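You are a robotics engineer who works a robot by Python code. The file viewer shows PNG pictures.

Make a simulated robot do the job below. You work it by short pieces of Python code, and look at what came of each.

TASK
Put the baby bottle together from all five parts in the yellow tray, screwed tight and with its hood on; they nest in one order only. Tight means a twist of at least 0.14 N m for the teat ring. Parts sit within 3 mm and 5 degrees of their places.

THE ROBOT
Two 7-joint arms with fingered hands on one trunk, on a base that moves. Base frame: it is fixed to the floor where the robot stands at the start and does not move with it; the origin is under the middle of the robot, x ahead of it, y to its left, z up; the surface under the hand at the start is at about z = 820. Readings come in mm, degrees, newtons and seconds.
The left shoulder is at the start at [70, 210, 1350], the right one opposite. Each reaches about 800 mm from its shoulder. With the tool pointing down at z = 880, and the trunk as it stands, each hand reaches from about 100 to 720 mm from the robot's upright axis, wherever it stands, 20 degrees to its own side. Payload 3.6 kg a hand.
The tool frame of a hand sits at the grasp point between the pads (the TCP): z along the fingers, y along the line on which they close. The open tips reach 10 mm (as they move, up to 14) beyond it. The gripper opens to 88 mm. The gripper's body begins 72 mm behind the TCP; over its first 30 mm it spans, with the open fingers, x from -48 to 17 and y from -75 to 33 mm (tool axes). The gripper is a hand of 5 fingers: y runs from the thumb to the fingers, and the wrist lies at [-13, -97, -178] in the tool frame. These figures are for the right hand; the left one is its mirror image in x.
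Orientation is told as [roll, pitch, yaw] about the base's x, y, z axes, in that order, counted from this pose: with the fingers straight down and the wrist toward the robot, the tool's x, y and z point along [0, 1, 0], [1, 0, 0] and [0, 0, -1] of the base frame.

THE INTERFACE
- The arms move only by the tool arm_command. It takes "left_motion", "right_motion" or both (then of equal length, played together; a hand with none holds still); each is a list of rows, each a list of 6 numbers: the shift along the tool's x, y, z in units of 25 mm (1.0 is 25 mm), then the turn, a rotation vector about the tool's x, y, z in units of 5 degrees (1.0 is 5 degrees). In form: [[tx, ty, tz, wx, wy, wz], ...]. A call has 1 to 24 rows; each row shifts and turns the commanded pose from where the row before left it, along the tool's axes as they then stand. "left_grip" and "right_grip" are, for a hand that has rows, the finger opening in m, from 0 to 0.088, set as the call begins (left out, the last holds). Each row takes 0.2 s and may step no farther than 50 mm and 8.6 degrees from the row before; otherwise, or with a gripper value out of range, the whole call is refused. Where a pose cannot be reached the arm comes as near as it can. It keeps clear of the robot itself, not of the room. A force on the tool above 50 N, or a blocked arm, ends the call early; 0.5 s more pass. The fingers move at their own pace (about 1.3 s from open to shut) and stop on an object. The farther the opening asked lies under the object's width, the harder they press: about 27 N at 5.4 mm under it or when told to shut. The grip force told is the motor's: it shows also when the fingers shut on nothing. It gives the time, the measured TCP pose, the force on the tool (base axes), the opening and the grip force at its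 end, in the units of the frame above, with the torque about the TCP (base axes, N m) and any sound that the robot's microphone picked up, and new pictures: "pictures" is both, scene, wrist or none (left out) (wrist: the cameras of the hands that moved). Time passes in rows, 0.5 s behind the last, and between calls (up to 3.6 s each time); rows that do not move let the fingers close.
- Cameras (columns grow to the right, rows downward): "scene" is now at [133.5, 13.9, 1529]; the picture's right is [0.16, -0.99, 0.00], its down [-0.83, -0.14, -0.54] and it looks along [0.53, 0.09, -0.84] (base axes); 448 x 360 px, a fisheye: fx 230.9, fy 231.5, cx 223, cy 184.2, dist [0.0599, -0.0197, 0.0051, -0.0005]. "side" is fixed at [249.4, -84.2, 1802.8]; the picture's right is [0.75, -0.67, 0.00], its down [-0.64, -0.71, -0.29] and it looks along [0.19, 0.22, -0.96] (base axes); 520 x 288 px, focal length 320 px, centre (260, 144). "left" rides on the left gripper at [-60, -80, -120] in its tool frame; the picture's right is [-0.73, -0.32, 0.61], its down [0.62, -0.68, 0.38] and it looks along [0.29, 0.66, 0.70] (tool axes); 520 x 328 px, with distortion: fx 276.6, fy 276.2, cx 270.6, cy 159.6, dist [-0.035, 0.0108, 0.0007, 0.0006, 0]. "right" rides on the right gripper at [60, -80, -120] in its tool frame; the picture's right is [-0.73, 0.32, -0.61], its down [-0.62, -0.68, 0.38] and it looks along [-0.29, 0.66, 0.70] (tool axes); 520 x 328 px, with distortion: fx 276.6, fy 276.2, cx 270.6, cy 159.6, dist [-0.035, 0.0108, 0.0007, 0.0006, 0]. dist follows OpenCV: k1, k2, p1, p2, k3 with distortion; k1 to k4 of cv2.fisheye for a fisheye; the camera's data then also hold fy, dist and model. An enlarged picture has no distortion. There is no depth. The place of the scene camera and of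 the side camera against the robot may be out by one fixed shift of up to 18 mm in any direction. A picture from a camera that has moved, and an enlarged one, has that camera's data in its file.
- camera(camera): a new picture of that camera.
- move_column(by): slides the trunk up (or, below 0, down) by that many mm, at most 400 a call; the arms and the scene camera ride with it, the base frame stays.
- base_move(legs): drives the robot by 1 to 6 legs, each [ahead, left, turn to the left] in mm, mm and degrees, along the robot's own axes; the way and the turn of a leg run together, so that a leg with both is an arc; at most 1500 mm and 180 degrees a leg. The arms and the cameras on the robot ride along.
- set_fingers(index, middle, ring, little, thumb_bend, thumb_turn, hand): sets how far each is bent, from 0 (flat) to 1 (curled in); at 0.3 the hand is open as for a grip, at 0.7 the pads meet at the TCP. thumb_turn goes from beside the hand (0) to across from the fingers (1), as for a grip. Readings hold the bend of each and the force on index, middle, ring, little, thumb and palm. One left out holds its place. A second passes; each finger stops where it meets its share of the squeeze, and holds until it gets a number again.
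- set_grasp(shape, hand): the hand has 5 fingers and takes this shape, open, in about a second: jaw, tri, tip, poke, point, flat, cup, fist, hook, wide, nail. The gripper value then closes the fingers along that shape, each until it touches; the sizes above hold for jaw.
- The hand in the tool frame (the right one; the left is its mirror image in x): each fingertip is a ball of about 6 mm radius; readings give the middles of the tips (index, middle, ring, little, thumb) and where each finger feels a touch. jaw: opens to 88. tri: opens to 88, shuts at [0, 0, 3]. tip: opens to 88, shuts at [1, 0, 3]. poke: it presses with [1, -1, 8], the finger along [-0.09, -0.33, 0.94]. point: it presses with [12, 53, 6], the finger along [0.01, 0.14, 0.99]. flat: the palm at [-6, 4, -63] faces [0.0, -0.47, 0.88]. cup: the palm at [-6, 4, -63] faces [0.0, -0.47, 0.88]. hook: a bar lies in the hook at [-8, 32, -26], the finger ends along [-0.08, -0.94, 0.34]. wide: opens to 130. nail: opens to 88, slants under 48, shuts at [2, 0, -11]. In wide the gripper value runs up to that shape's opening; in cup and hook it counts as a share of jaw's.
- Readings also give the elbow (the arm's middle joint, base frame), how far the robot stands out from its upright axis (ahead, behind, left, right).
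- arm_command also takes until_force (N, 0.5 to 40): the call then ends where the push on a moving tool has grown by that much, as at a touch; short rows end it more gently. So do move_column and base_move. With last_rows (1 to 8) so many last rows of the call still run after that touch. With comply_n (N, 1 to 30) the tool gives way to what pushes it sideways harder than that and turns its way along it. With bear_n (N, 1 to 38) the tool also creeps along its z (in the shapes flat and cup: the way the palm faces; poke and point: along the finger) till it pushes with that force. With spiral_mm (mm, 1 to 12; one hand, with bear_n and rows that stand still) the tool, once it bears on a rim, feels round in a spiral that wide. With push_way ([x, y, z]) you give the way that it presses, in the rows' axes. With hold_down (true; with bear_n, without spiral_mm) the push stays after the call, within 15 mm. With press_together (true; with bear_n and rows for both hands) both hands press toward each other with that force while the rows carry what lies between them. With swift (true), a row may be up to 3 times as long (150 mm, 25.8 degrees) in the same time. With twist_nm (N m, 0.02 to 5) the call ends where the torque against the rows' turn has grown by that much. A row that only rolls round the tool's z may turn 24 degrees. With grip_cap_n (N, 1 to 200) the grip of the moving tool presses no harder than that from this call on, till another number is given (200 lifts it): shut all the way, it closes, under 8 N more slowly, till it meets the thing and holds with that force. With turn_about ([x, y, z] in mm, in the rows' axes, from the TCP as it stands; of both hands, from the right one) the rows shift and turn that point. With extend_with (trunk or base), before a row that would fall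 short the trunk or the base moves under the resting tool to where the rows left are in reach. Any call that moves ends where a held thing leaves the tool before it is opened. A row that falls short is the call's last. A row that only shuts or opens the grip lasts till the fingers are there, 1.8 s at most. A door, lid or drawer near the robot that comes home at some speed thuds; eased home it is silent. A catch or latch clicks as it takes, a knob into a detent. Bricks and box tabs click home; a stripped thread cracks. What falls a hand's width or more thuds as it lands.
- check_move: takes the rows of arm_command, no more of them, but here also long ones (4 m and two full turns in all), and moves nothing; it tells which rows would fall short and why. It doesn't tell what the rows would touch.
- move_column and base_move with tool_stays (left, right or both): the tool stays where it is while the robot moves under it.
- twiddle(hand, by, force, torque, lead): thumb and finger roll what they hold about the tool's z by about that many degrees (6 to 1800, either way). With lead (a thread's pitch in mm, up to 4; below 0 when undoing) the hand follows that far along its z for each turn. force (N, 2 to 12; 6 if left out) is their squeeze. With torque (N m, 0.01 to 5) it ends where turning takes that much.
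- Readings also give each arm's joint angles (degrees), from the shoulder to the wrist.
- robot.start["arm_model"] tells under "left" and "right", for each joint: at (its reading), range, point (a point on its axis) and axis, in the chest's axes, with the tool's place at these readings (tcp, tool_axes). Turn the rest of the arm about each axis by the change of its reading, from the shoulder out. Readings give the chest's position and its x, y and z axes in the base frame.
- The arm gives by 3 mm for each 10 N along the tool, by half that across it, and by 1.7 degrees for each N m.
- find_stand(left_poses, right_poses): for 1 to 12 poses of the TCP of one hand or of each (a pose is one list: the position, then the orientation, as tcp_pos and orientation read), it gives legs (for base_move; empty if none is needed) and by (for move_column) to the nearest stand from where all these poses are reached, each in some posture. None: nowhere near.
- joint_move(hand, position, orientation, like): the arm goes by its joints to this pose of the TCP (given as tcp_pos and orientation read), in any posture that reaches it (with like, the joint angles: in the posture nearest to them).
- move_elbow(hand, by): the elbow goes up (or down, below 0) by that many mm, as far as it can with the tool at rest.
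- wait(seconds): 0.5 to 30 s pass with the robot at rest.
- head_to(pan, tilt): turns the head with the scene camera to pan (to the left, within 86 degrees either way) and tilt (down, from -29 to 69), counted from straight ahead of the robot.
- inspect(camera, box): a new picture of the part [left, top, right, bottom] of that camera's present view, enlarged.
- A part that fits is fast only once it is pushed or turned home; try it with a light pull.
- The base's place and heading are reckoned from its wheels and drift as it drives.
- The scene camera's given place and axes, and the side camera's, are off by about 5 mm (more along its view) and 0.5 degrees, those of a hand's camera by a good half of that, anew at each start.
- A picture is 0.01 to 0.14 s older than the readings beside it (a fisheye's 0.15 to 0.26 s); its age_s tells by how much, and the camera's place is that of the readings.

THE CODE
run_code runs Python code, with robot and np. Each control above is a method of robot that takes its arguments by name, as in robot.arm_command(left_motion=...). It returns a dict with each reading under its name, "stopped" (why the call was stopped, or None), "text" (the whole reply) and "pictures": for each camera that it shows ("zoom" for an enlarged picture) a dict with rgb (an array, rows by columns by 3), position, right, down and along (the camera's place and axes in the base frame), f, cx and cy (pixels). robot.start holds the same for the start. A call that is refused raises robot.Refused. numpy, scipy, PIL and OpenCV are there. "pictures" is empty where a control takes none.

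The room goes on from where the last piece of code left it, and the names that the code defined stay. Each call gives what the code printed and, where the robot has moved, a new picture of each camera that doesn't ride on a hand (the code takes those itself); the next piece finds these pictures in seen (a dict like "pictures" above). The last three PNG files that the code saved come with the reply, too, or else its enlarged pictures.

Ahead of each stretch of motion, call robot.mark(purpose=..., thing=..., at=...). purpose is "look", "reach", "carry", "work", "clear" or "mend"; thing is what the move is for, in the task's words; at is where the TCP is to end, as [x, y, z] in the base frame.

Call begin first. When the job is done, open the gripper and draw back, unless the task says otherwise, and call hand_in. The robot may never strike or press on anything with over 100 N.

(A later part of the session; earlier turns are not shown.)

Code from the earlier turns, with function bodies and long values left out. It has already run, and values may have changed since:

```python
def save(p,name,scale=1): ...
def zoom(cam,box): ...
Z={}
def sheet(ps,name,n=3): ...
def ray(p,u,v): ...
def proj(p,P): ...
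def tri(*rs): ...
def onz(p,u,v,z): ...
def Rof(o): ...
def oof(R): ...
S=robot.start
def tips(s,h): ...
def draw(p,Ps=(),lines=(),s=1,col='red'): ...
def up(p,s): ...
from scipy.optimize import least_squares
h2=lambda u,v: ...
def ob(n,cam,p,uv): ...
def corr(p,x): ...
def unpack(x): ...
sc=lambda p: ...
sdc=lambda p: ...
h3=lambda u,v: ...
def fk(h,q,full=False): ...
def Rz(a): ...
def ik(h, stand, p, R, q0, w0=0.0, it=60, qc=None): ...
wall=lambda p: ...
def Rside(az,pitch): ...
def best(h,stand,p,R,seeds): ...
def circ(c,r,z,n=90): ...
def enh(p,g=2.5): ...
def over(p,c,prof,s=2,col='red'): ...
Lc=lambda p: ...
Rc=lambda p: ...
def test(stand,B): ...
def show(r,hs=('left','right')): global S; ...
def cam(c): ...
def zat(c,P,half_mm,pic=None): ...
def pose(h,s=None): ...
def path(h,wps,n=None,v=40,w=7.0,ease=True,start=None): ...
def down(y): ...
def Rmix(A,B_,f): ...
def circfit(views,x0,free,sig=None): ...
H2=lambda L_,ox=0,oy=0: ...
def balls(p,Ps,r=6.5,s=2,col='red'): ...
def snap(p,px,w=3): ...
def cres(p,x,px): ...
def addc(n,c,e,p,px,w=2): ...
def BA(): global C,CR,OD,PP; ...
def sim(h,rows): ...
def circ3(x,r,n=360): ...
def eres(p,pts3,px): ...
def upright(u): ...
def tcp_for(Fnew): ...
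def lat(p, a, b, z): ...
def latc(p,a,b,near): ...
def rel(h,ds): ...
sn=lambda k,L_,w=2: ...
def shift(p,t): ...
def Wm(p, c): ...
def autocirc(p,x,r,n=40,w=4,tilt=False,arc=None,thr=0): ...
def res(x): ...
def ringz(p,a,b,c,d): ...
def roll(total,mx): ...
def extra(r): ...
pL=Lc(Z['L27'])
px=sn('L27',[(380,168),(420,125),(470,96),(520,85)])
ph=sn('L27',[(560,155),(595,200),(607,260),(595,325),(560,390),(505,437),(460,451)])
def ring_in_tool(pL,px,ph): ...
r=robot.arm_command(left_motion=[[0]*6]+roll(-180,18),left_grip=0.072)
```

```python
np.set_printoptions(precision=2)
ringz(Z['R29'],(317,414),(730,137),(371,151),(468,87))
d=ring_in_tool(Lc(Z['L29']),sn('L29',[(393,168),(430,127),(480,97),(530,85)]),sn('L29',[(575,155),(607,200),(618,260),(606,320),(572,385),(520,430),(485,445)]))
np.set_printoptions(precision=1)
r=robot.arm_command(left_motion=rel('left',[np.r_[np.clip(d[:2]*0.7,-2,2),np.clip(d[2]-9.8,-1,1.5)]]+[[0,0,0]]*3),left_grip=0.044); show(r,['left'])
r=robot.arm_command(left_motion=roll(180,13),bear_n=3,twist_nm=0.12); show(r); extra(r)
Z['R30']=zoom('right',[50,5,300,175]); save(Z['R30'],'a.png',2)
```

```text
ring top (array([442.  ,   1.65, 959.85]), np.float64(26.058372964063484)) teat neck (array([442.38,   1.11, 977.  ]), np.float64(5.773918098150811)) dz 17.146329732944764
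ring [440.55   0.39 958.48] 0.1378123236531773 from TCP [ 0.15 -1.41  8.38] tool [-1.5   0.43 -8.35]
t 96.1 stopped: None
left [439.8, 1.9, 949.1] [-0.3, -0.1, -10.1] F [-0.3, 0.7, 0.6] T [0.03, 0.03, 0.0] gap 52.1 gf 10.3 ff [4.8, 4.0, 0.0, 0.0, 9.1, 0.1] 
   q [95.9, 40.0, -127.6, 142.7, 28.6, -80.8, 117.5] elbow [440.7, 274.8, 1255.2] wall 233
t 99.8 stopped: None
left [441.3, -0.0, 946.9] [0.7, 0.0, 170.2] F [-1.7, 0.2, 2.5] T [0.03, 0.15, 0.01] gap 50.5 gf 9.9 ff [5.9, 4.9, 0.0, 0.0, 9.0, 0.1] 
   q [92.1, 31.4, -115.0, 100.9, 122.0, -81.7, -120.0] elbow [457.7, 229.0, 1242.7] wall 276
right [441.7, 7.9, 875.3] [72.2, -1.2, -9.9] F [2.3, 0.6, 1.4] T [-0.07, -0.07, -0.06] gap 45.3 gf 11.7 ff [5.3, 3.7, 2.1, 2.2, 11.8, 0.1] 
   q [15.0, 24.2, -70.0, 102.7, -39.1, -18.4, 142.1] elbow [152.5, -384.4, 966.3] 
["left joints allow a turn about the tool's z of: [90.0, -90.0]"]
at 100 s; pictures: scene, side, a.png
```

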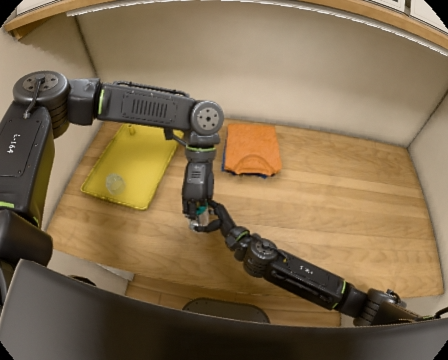

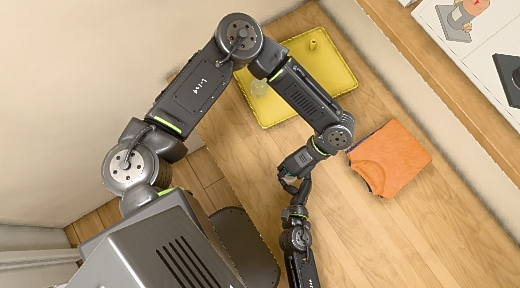

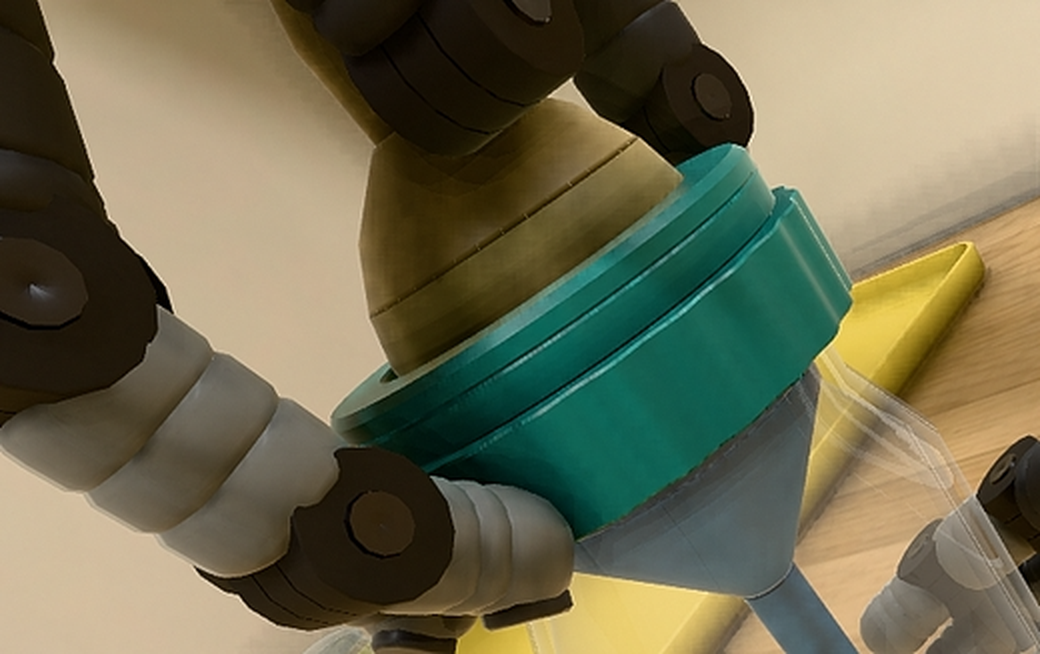

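```python
r=robot.arm_command(left_motion=[[0]*6]+roll(-180,18),left_grip=0.072); show(r); extra(r)
Z['R31']=zoom('right',[50,5,300,175]); Z['L31']=zat('left',[442,4,950],42); save(Z['R31'],'a.png',2); save(Z['L31'],'b.png',2)
```

```text
t 103.7 stopped: None
left [440.1, 0.3, 946.1] [-0.6, -0.1, -10.1] F [0.5, -0.5, -0.4] T [0.01, 0.0, 0.03] gap 73.1 gf 0.1 ff [0.1, 0.0, 0.0, 0.0, 0.0, 0.1] 
   q [93.9, 40.6, -127.2, 142.0, 26.9, -80.7, 116.8] elbow [441.7, 279.0, 1250.3] wall 229
right [441.5, 8.1, 875.3] [72.3, -1.2, -9.8] F [0.3, -0.4, 2.0] T [-0.07, -0.05, 0.05] gap 45.5 gf 12.3 ff [5.6, 4.2, 1.9, 2.5, 13.5, 0.0] 
   q [14.7, 24.0, -69.7, 101.9, -40.2, -17.6, 142.9] elbow [150.4, -383.2, 970.0] 
["left joints allow a turn about the tool's z of: [60.0, -50.0]"]
at 104 s; pictures: scene, side, a.png, b.png
```

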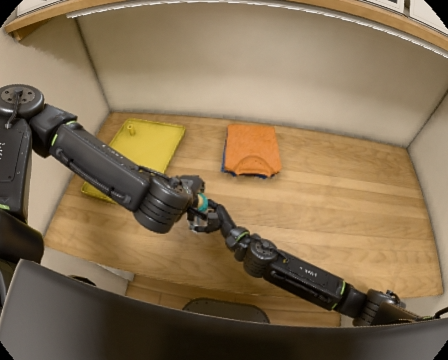

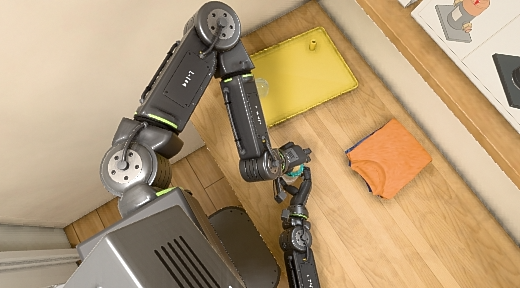

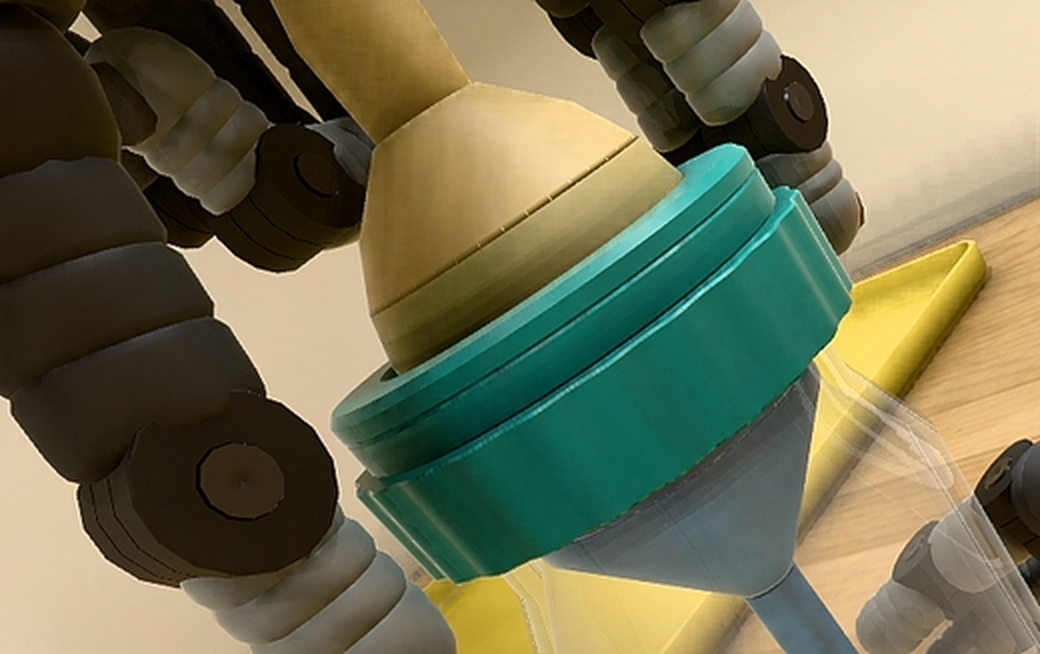

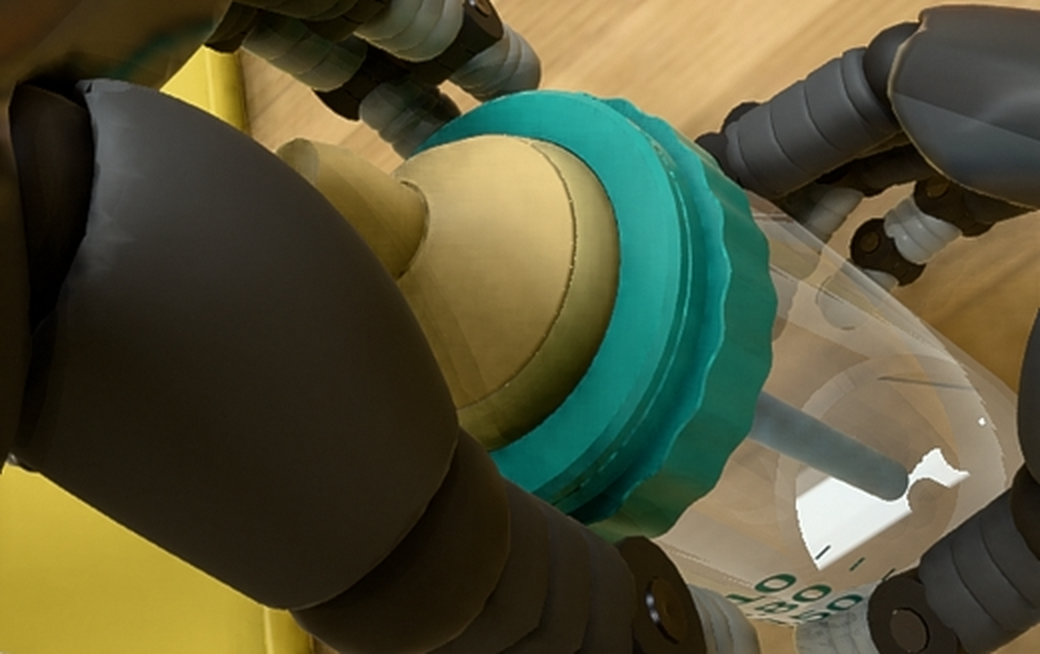

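```python
np.set_printoptions(precision=2)
ringz(Z['R31'],(331,424),(742,146),(375,147),(471,83))
d=ring_in_tool(Lc(Z['L31']),sn('L31',[(412,156),(445,126),(490,100),(535,90)]),sn('L31',[(585,165),(610,205),(621,260),(608,325),(575,388),(530,432),(497,450)]))
np.set_printoptions(precision=1)
r=robot.arm_command(left_motion=rel('left',[np.r_[np.clip(d[:2]*0.7,-2,2),np.clip(d[2]-9.8,-1,1.5)]]+[[0,0,0]]*3),left_grip=0.044); show(r,['left'])
r=robot.arm_command(left_motion=[[0,0,0,0,0,a/5] for a in [5]+[10]*8+[8]*6+[6]*9],bear_n=3,twist_nm=0.10); show(r); extra(r)
Z['R32']=zoom('right',[50,5,300,175]); save(Z['R32'],'a.png',2)
```

```text
ring top (array([442.23,   1.32, 958.32]), np.float64(26.165747558708574)) teat neck (array([442.64,   0.74, 977.08]), np.float64(5.731261472909989)) dz 18.75066578246549
ring [439.56   0.42 958.1 ] 0.11749637972126561 from TCP [-0.54  0.12 12.  ] tool [ -0.1   -0.53 -12.  ]
t 105.1 stopped: None
left [440.7, 1.5, 948.7] [-0.3, -0.2, -10.1] F [1.0, 0.8, 0.3] T [-0.01, -0.02, 0.03] gap 52.2 gf 10.5 ff [4.3, 4.9, 0.0, 0.0, 8.9, 0.1] 
   q [94.2, 40.6, -127.1, 142.3, 27.3, -81.0, 116.7] elbow [436.4, 278.2, 1251.3] wall 231
t 110.5 stopped: None
left [439.6, 0.9, 945.5] [0.4, 0.1, 162.8] F [-1.0, 0.0, 1.8] T [0.02, 0.16, 0.01] gap 50.2 gf 10.0 ff [4.6, 5.7, 0.0, 0.0, 8.9, 0.1] 
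   q [94.1, 28.2, -118.6, 100.4, 122.0, -81.9, -125.6] elbow [460.4, 216.6, 1255.3] wall 287
right [441.8, 7.6, 875.2] [72.3, -1.2, -9.9] F [1.3, -0.4, 0.2] T [-0.1, -0.08, -0.02] gap 45.7 gf 12.3 ff [6.3, 3.7, 1.9, 2.9, 13.7, 0.1] 
   q [14.6, 23.9, -69.7, 101.9, -40.2, -17.7, 142.8] elbow [150.4, -383.2, 970.0] 
["left joints allow a turn about the tool's z of: [80.0, -100.0]"]
at 110 s; pictures: scene, side, a.png
```

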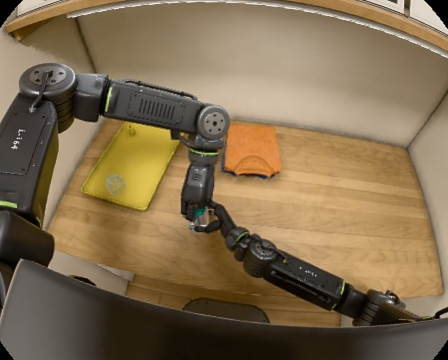

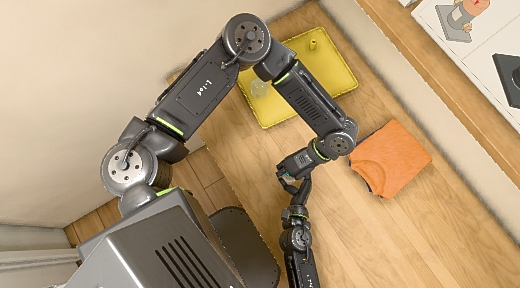

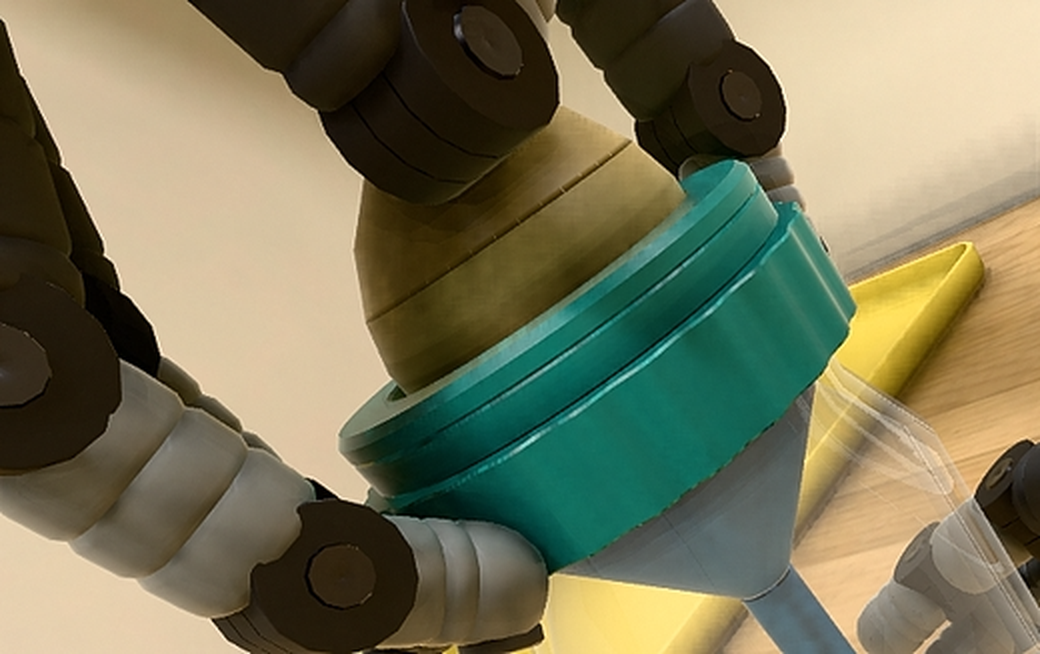

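```python
r=robot.arm_command(left_motion=[[0]*6]+roll(-165,18),left_grip=0.072); show(r); extra(r)
Z['R33']=zoom('right',[50,5,300,175]); Z['L33']=zat('left',[442,4,950],42); save(Z['R33'],'a.png',2); save(Z['L33'],'b.png',2)
```

```text
t 114.5 stopped: None
left [439.6, 1.2, 945.1] [-0.4, -0.4, -32.0] F [0.3, -0.5, 1.0] T [0.0, 0.0, 0.0] gap 71.1 gf 0.0 ff [0.0, 0.0, 0.0, 0.0, 0.0, 0.1] 
   q [74.8, 56.5, -106.6, 141.9, 24.1, -67.8, 78.8] elbow [386.9, 346.9, 1190.6] wall 171
right [441.6, 7.8, 875.2] [72.2, -1.1, -9.9] F [-0.4, -0.9, 1.2] T [-0.08, -0.01, 0.02] gap 45.7 gf 12.9 ff [6.2, 4.0, 2.2, 2.0, 13.8, 0.1] 
   q [15.1, 24.2, -70.1, 102.3, -39.7, -18.2, 142.8] elbow [148.3, -385.2, 970.9] 
["left joints allow a turn about the tool's z of: [50.0, -10.0]"]
at 115 s; pictures: scene, side, a.png, b.png
```

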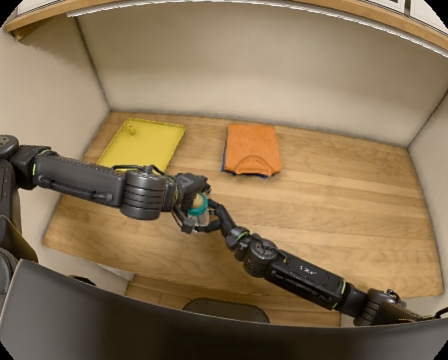

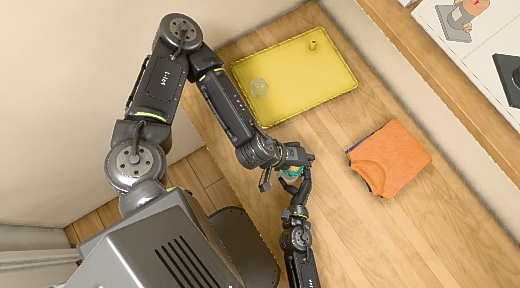

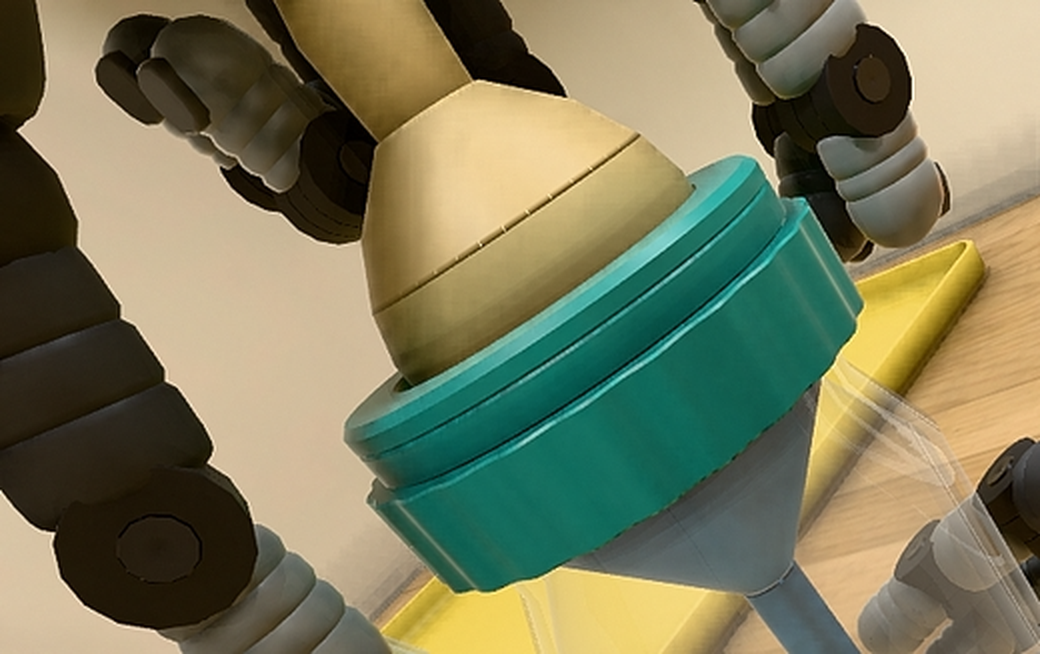

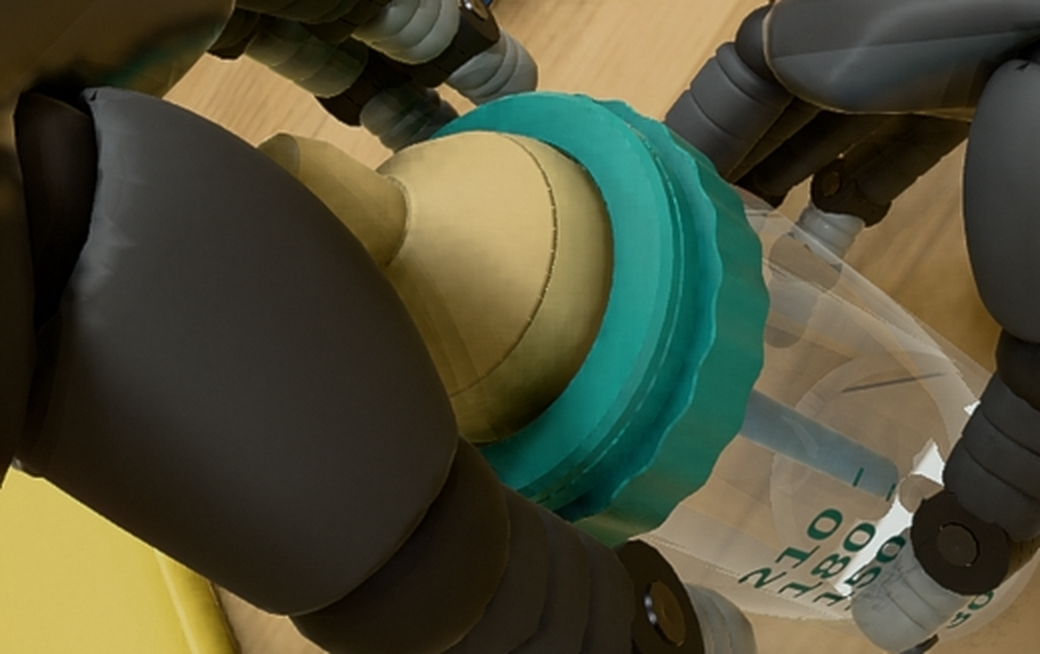

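```python
np.set_printoptions(precision=2)
ringz(Z['R33'],(344,435),(753,158),(377,145),(473,80))
d=ring_in_tool(Lc(Z['L33']),sn('L33',[(436,131),(465,112),(500,98),(540,92)]),sn('L33',[(580,165),(603,200),(612,260),(598,325),(568,385),(525,427),(490,443)]))
np.set_printoptions(precision=1)
r=robot.arm_command(left_motion=rel('left',[np.r_[np.clip(d[:2]*0.7,-2,2),np.clip(d[2]-9.8,-1,1.5)]]+[[0,0,0]]*3),left_grip=0.044); show(r,['left'])
r=robot.arm_command(left_motion=[[0,0,0,0,0,1.0]]*24,bear_n=3,twist_nm=0.12); show(r); extra(r)
Z['R34']=zoom('right',[50,5,300,175]); save(Z['R34'],'a.png',2); save(cam('right'),'b.png',2)
```

```text
ring top (array([442.55,   0.88, 956.62]), np.float64(26.23923463775304)) teat neck (array([442.98,   0.26, 977.08]), np.float64(5.760052187184544)) dz 20.462740850450473
ring [441.42   1.4  955.49] 0.11673589441149726 from TCP [ 1.82  0.2  10.39] tool [  1.06   1.51 -10.38]
t 116.0 stopped: None
left [441.3, 1.8, 945.6] [-0.4, -0.4, -32.0] F [-0.4, 0.6, 0.5] T [0.03, 0.02, 0.04] gap 51.6 gf 9.9 ff [4.4, 4.5, 0.0, 0.0, 9.4, 0.1] 
   q [74.9, 56.6, -106.5, 141.8, 24.4, -67.7, 78.6] elbow [384.6, 349.1, 1188.9] wall 169
t 119.4 stopped: stopped in row 13 (left hand): the torque grew by the amount asked; the commanded pose is now the measured one
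left [442.0, 1.3, 944.2] [-0.3, -0.3, -87.5] F [0.2, 0.6, 0.4] T [0.01, 0.01, 0.1] gap 50.2 gf 10.1 ff [5.1, 5.4, 0.1, 0.0, 9.3, 0.1] 
   q [95.9, 57.9, -124.0, 127.6, 80.1, -28.3, -9.3] elbow [386.7, 355.5, 1250.6] wall 163
right [441.8, 8.2, 875.5] [72.0, -1.1, -10.3] F [1.0, 0.5, -0.3] T [-0.06, 0.0, -0.1] gap 45.3 gf 13.1 ff [6.2, 4.1, 1.7, 2.4, 13.6, 0.0] 
   q [15.0, 24.0, -70.2, 102.5, -39.7, -18.8, 142.6] elbow [150.2, -381.9, 969.8] 
["left joints allow a turn about the tool's z of: [190.0, 0.0]", 'stopped in row 13 (left hand): the torque grew by the amount asked; the commanded pose is now the measured one']
at 119 s; pictures: scene, side, a.png, b.png
```

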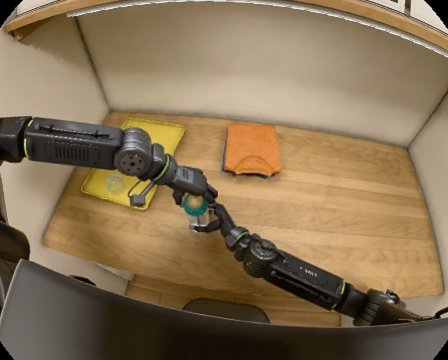

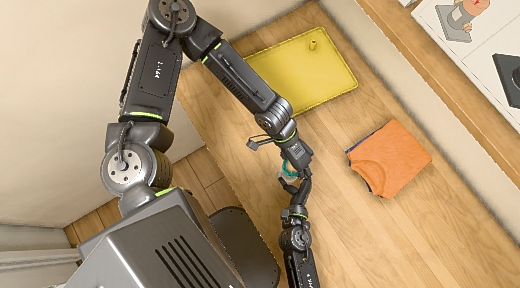

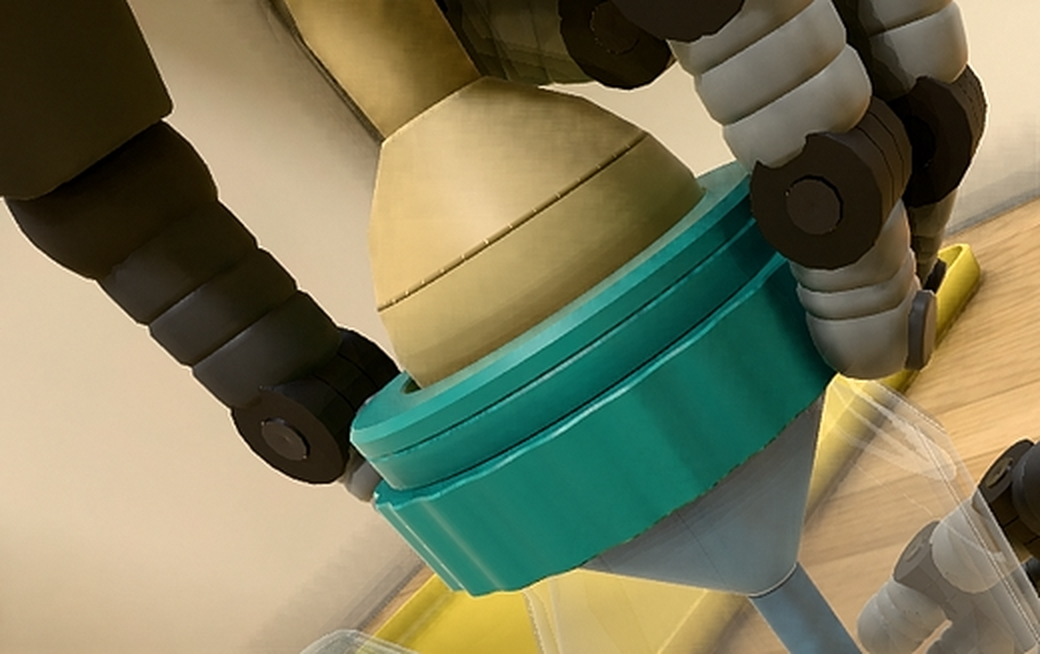

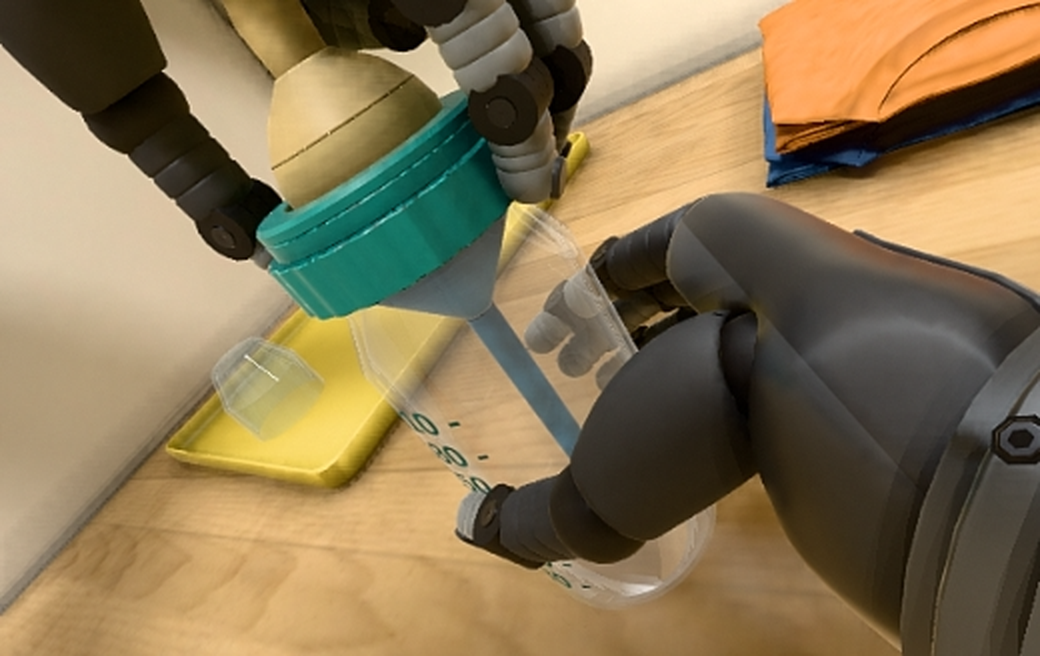

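```python
r=robot.arm_command(left_motion=[[0,0,0,0,0,0.3]]*20,bear_n=3,twist_nm=0.13); show(r); extra(r)
Z['R35']=zoom('right',[50,5,300,175]); save(Z['R35'],'a.png',2); save(cam('right'),'b.png',2)
```

```text
t 121.0 stopped: stopped in row 4 (left hand): the torque grew by the amount asked; the commanded pose is now the measured one
left [442.5, 1.0, 944.1] [-0.2, -0.3, -91.2] F [0.6, 0.9, 0.9] T [-0.01, 0.0, 0.18] gap 50.2 gf 9.8 ff [4.9, 4.8, 0.1, 0.0, 8.9, 0.0] 
   q [96.1, 57.2, -123.9, 126.0, 87.5, -28.7, -18.7] elbow [386.6, 351.9, 1252.3] wall 166
right [442.2, 8.2, 875.5] [71.9, -1.3, -10.6] F [0.0, -1.2, 1.0] T [-0.04, -0.06, -0.17] gap 45.1 gf 12.3 ff [5.8, 4.0, 2.2, 2.3, 13.9, 0.0] 
   q [14.8, 23.9, -70.0, 102.6, -40.0, -19.2, 142.4] elbow [149.3, -383.8, 966.8] 
["left joints allow a turn about the tool's z of: [190.0, 0.0]", 'stopped in row 4 (left hand): the torque grew by the amount asked; the commanded pose is now the measured one']
at 121 s; pictures: scene, side, a.png, b.png
```

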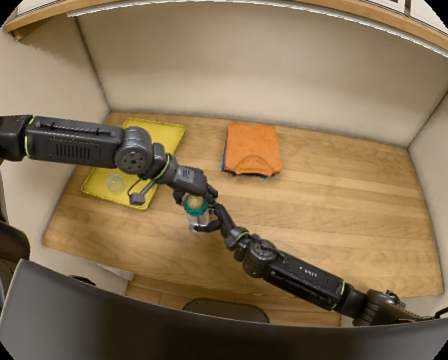

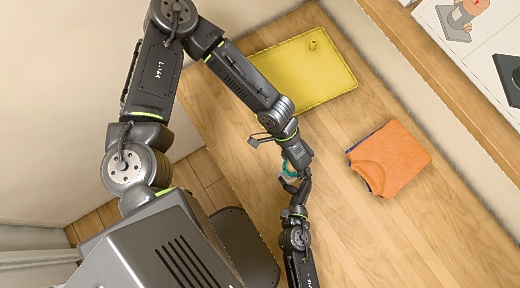

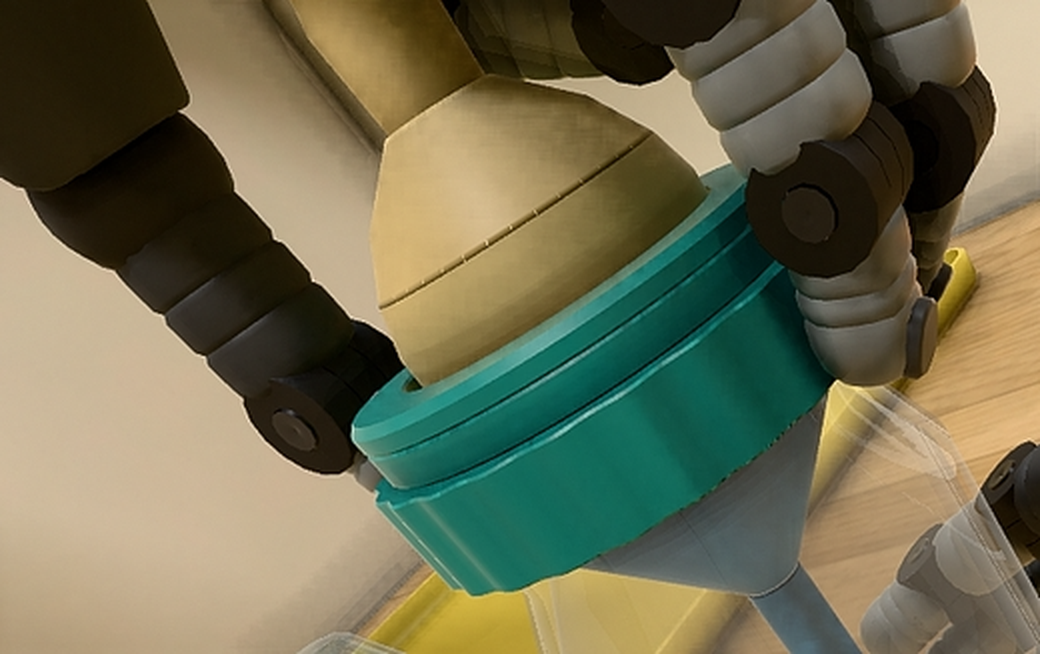

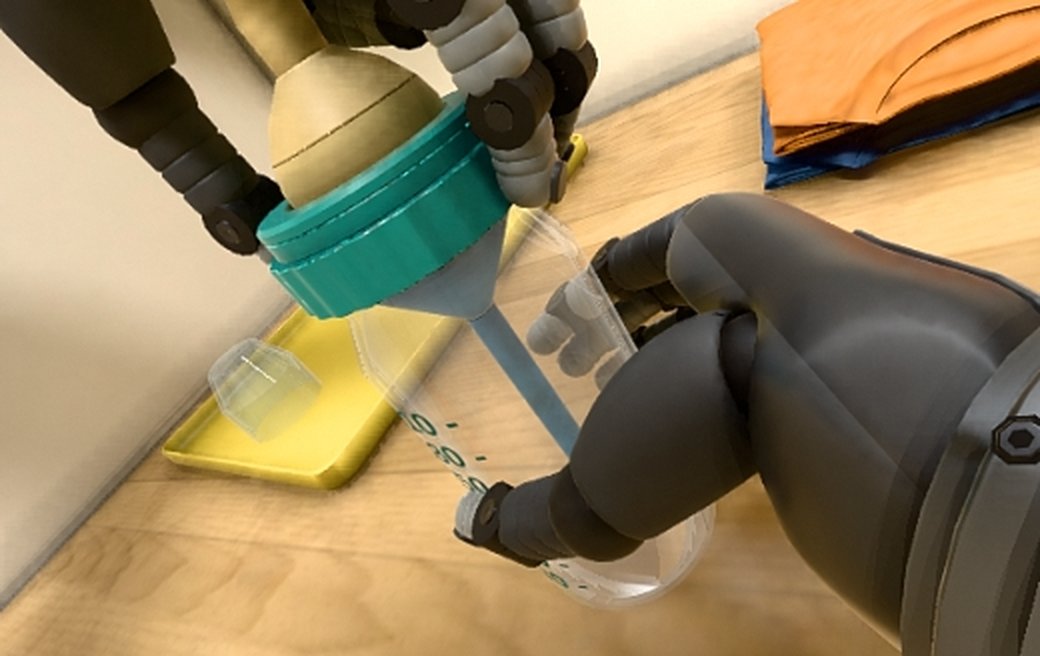

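```python
r=robot.arm_command(left_motion=[[0,0,0,0,0,0.2]]*2+[[0]*6]*2,twist_nm=0.12); show(r); extra(r); print([l for l in r['text'].split('\n') if 'mean' in l])
Z['R36']=zoom('right',[50,5,300,175]); save(Z['R36'],'a.png',2)
```

```text
t 122.3 stopped: None
left [442.3, 0.9, 943.9] [-0.3, -0.3, -93.1] F [0.0, -0.1, 1.7] T [0.0, 0.05, 0.23] gap 50.2 gf 10.2 ff [5.1, 4.8, 0.0, 0.0, 8.4, 0.1] 
   q [95.8, 56.9, -123.5, 125.2, 90.9, -29.2, -23.3] elbow [391.4, 349.8, 1252.3] wall 167
right [442.2, 8.0, 875.2] [71.9, -1.3, -10.7] F [0.7, 1.9, 3.1] T [-0.08, -0.04, -0.19] gap 45.5 gf 12.8 ff [5.6, 3.6, 1.8, 2.7, 13.7, 0.0] 
   q [14.6, 23.9, -69.9, 102.5, -40.1, -19.2, 142.5] elbow [146.8, -379.8, 967.9] 
["left joints allow a turn about the tool's z of: [180.0, 0.0]"]
['left_mean force: [0.97, -0.15, 1.57]', 'right_mean force: [0.33, 0.87, 2.2]']
at 122 s; pictures: scene, side, a.png
```

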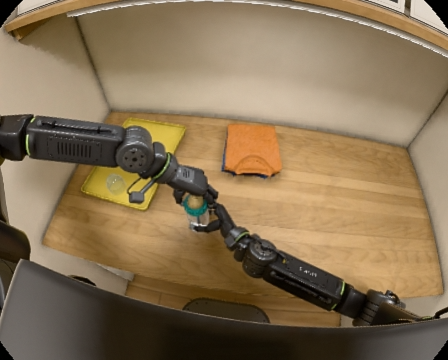

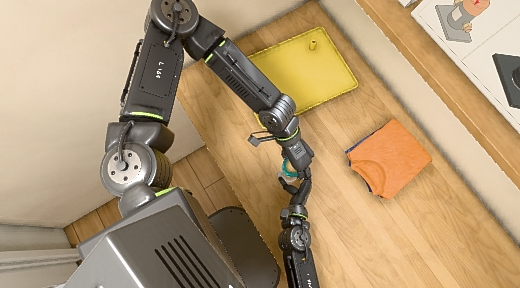

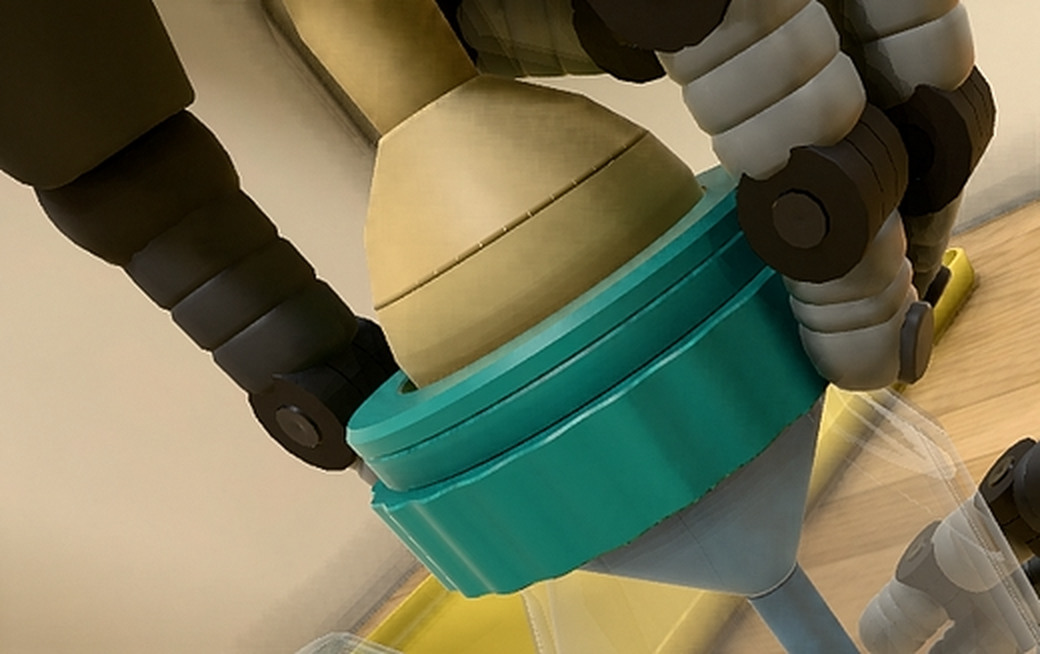

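```python
robot.mark(purpose='clear',thing='teat ring',at=[442,1,1010])
r1=rel('left',[[0,0,0],[0,0,6],[0,0,16],[0,0,22]]); st=sim('left',r1)[-1]
ll=r1+path('left',[([450,12,1012],down(-88)),([500,105,1000],down(-58)),([555,245,940],down(-22)),([565,273,896],down(-15))],n=16,start=st)
print(np.abs(ll).max(0),robot.check_move(left_motion=ll)['text'][:100])
robot.mark(purpose='reach',thing='hood',at=[565,273,851])
r=robot.arm_command(left_motion=ll,left_grip=0.076); show(r); print(r['left_fingertips']); extra(r)
Z['L37']=zat('left',[565,273,850],46); Z['R37']=zat('right',[565,273,870],60); Z['R37b']=zoom('right',[50,5,300,175]); save(enh(Z['L37'],2),'a.png',2); save(Z['R37'],'b.png',2); save(Z['R37b'],'c.png',2)
```

```text
[0.9 0.6 0.9 0.  0.  1.1] every row is in reach
left fingertips at the last pose, as now bent (base frame): [[595.0, 257.0, 89
t 128.7 stopped: None
left [565.6, 273.1, 894.9] [-0.2, 0.1, -15.5] F [0.6, 0.5, 0.3] T [0.0, -0.04, 0.02] gap 75.7 gf 0.0 ff [0.0, 0.1, 0.0, 0.0, 0.0, 0.0] 
   q [90.9, 85.7, -124.5, 109.1, 48.2, -26.5, 44.6] elbow [261.3, 435.9, 1233.8] wall 104
right [442.0, 8.0, 875.1] [71.9, -1.4, -10.4] F [0.1, 0.3, 2.2] T [-0.06, -0.02, -0.03] gap 45.5 gf 12.5 ff [5.8, 3.7, 1.8, 2.7, 13.4, 0.0] 
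   q [15.0, 24.1, -70.1, 102.5, -39.7, -18.9, 142.5] elbow [152.9, -381.9, 969.5] 
[[-8.3, 44.3, 3.2], [7.5, 43.1, 3.4], [21.3, -5.7, -46.4], [30.8, -7.1, -51.7], [0.0, -44.9, 2.6]]
["left joints allow a turn about the tool's z of: [0.0, -140.0]"]
at 129 s; pictures: scene, side, a.png, b.png, c.png
```

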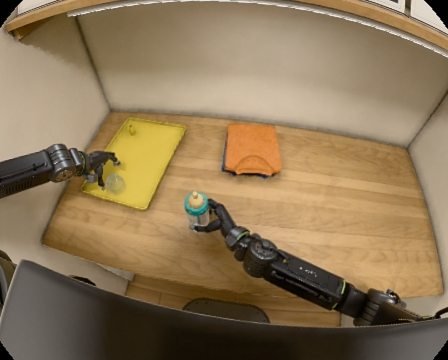

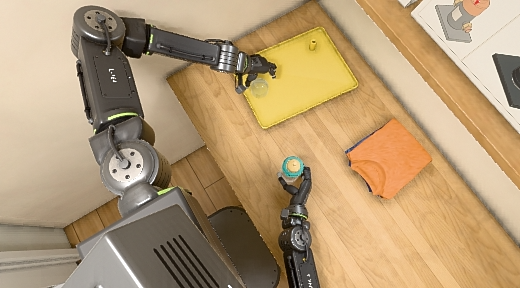

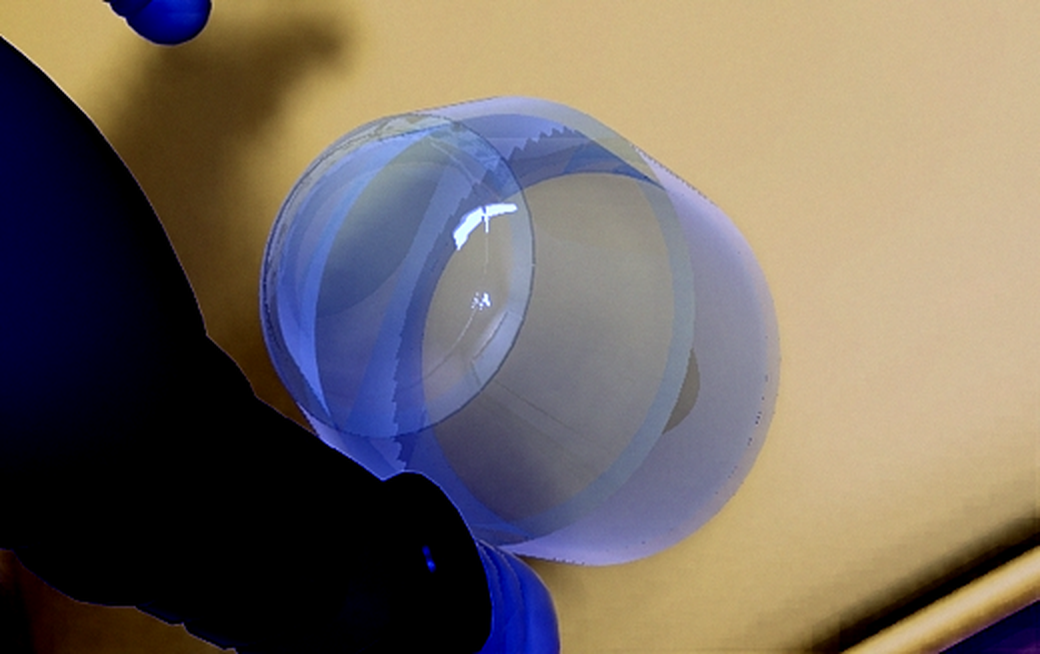

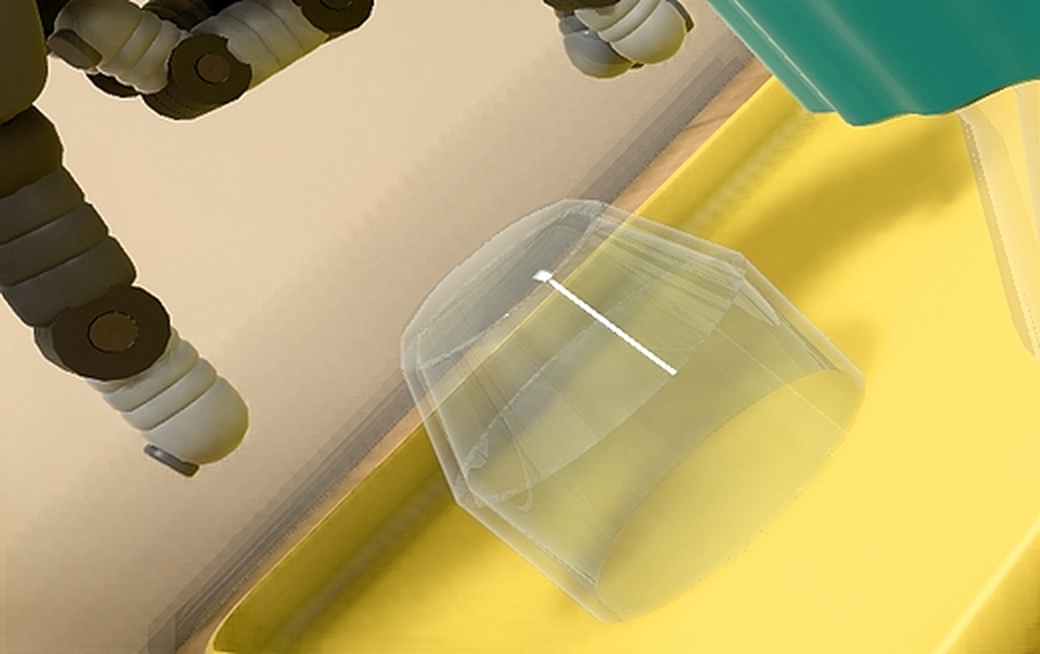

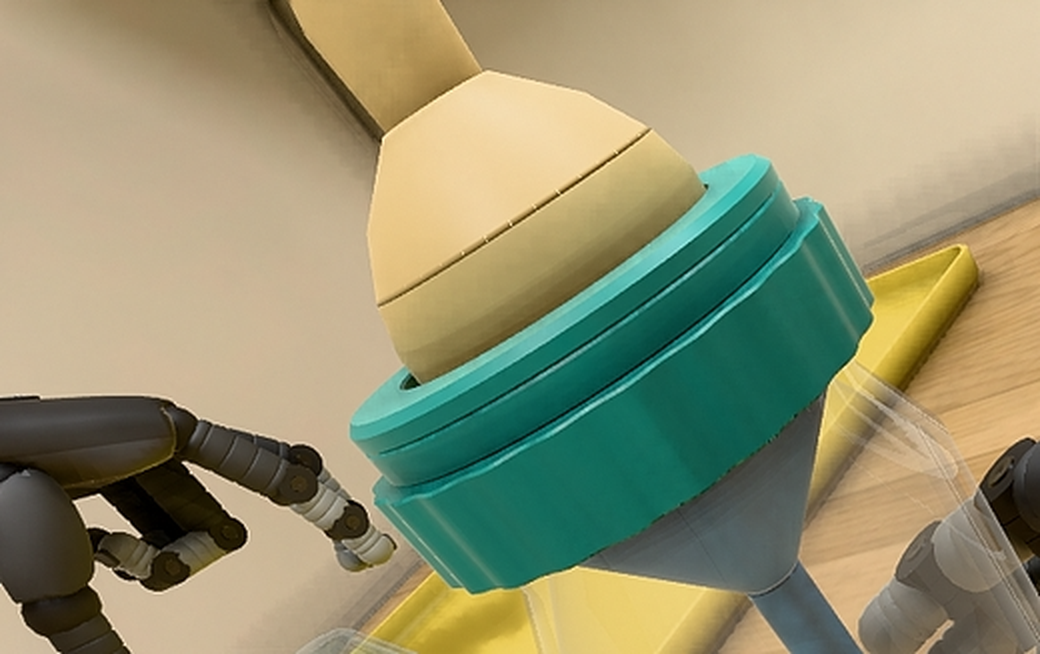

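```python
np.set_printoptions(precision=2)
pL=Lc(Z['L37']); pR=Rc(Z['R37'])
for nm,a,b in (('bottom',(607,620),(864,384)),('knee',(456,501),(741,254)),('top',(402,360),(603,203))): print(nm,latc(pR,a,b,[565,273,850]))
print('L bottom',circfit([(pL,H2([(735,228),(768,290),(780,360),(765,440),(725,505),(660,553),(600,566)]))],[565,273,823.5,28.8],[1,1,0,1]),circfit([(pL,H2([(735,228),(768,290),(780,360),(765,440),(725,505),(660,553),(600,566)]))],[565,273,823.5,28.8],[1,1,0,0]))
print('L knee',circfit([(pL,H2([(520,96),(580,110),(640,155),(680,225),(695,310),(680,400),(635,480),(560,533)]))],[565,273,853,28.8],[1,1,1,0]))
print('L top',circfit([(pL,H2([(440,115),(500,155),(534,250),(515,345),(455,410),(380,437),(300,410),(260,300),(290,190),(360,125)]))],[565,273,876,19],[1,1,0,1]))
tl=tips(S,'left')
for nm,P_,uv in (('ix',tl[0],(652,30)),('mid',tl[1],(598,45)),('th',tl[4],(207,423))):
    o,d=ray(pR,*h2(*uv)); t=(P_-o)@d; print(nm,P_,o+t*d-P_)
o,d=ray(pR,*h2(225,108)); P_=pose('left')[0]+pose('left')[1]@[21,10,-35]; t=(P_-o)@d; print('curled joint low',o+t*d-pose('left')[0])
```

```text
bottom (array([566.  , 272.35, 822.83]), np.float64(27.986898749657524))
knee (array([566.06, 272.31, 855.29]), np.float64(28.955023684001535))
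top (array([566.45, 272.05, 877.61]), np.float64(18.952283887365095))
L bottom (array([566.58, 274.01, 823.5 ,  29.29]), np.float64(0.04888508636080928)) (array([566.01, 273.84, 823.5 ,  28.8 ]), np.float64(0.14850873939904563))
L knee (array([563.4 , 273.  , 859.27,  28.8 ]), np.float64(0.16538341567629658))
L top (array([566.59, 273.9 , 876.  ,  19.75]), np.float64(0.2009612748798586))
ix [606.06 253.25 891.65] [ 0.99 -0.62  0.8 ]
mid [609.13 268.8  891.4 ] [ 0.59 -0.01  2.07]
th [522.33 285.09 892.38] [ 1.91 -0.97  0.03]
curled joint low [ 5.51 22.77 26.79]
at 129 s; pictures: none, as the robot has not moved
```

```python
np.set_printoptions(precision=1)
r=robot.arm_command(left_motion=path('left',[([566.1,274.0,853.6],down(-15))],n=5)); show(r,['left'])
Z['L38']=zat('left',[565,273,850],46); Z['R38']=zat('right',[565,273,860],55); save(over(enh(Lc(Z['L38']),1.5),(566.5,273.9),[(29.2,823.5),(19.7,876)]),'a.png'); save(Z['R38'],'b.png',2)
```

```text
t 130.3 stopped: None
left [565.8, 275.0, 855.0] [0.1, -0.1, -14.9] F [-0.8, 0.3, 0.0] T [0.01, -0.04, 0.02] gap 75.7 gf 0.1 ff [0.0, 0.0, 0.0, 0.1, 0.1, 0.0] 
   q [82.7, 80.8, -123.6, 104.3, 34.3, -21.7, 59.6] elbow [286.7, 427.8, 1221.4] wall 108
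at 130 s; pictures: scene, side, a.png, b.png
```

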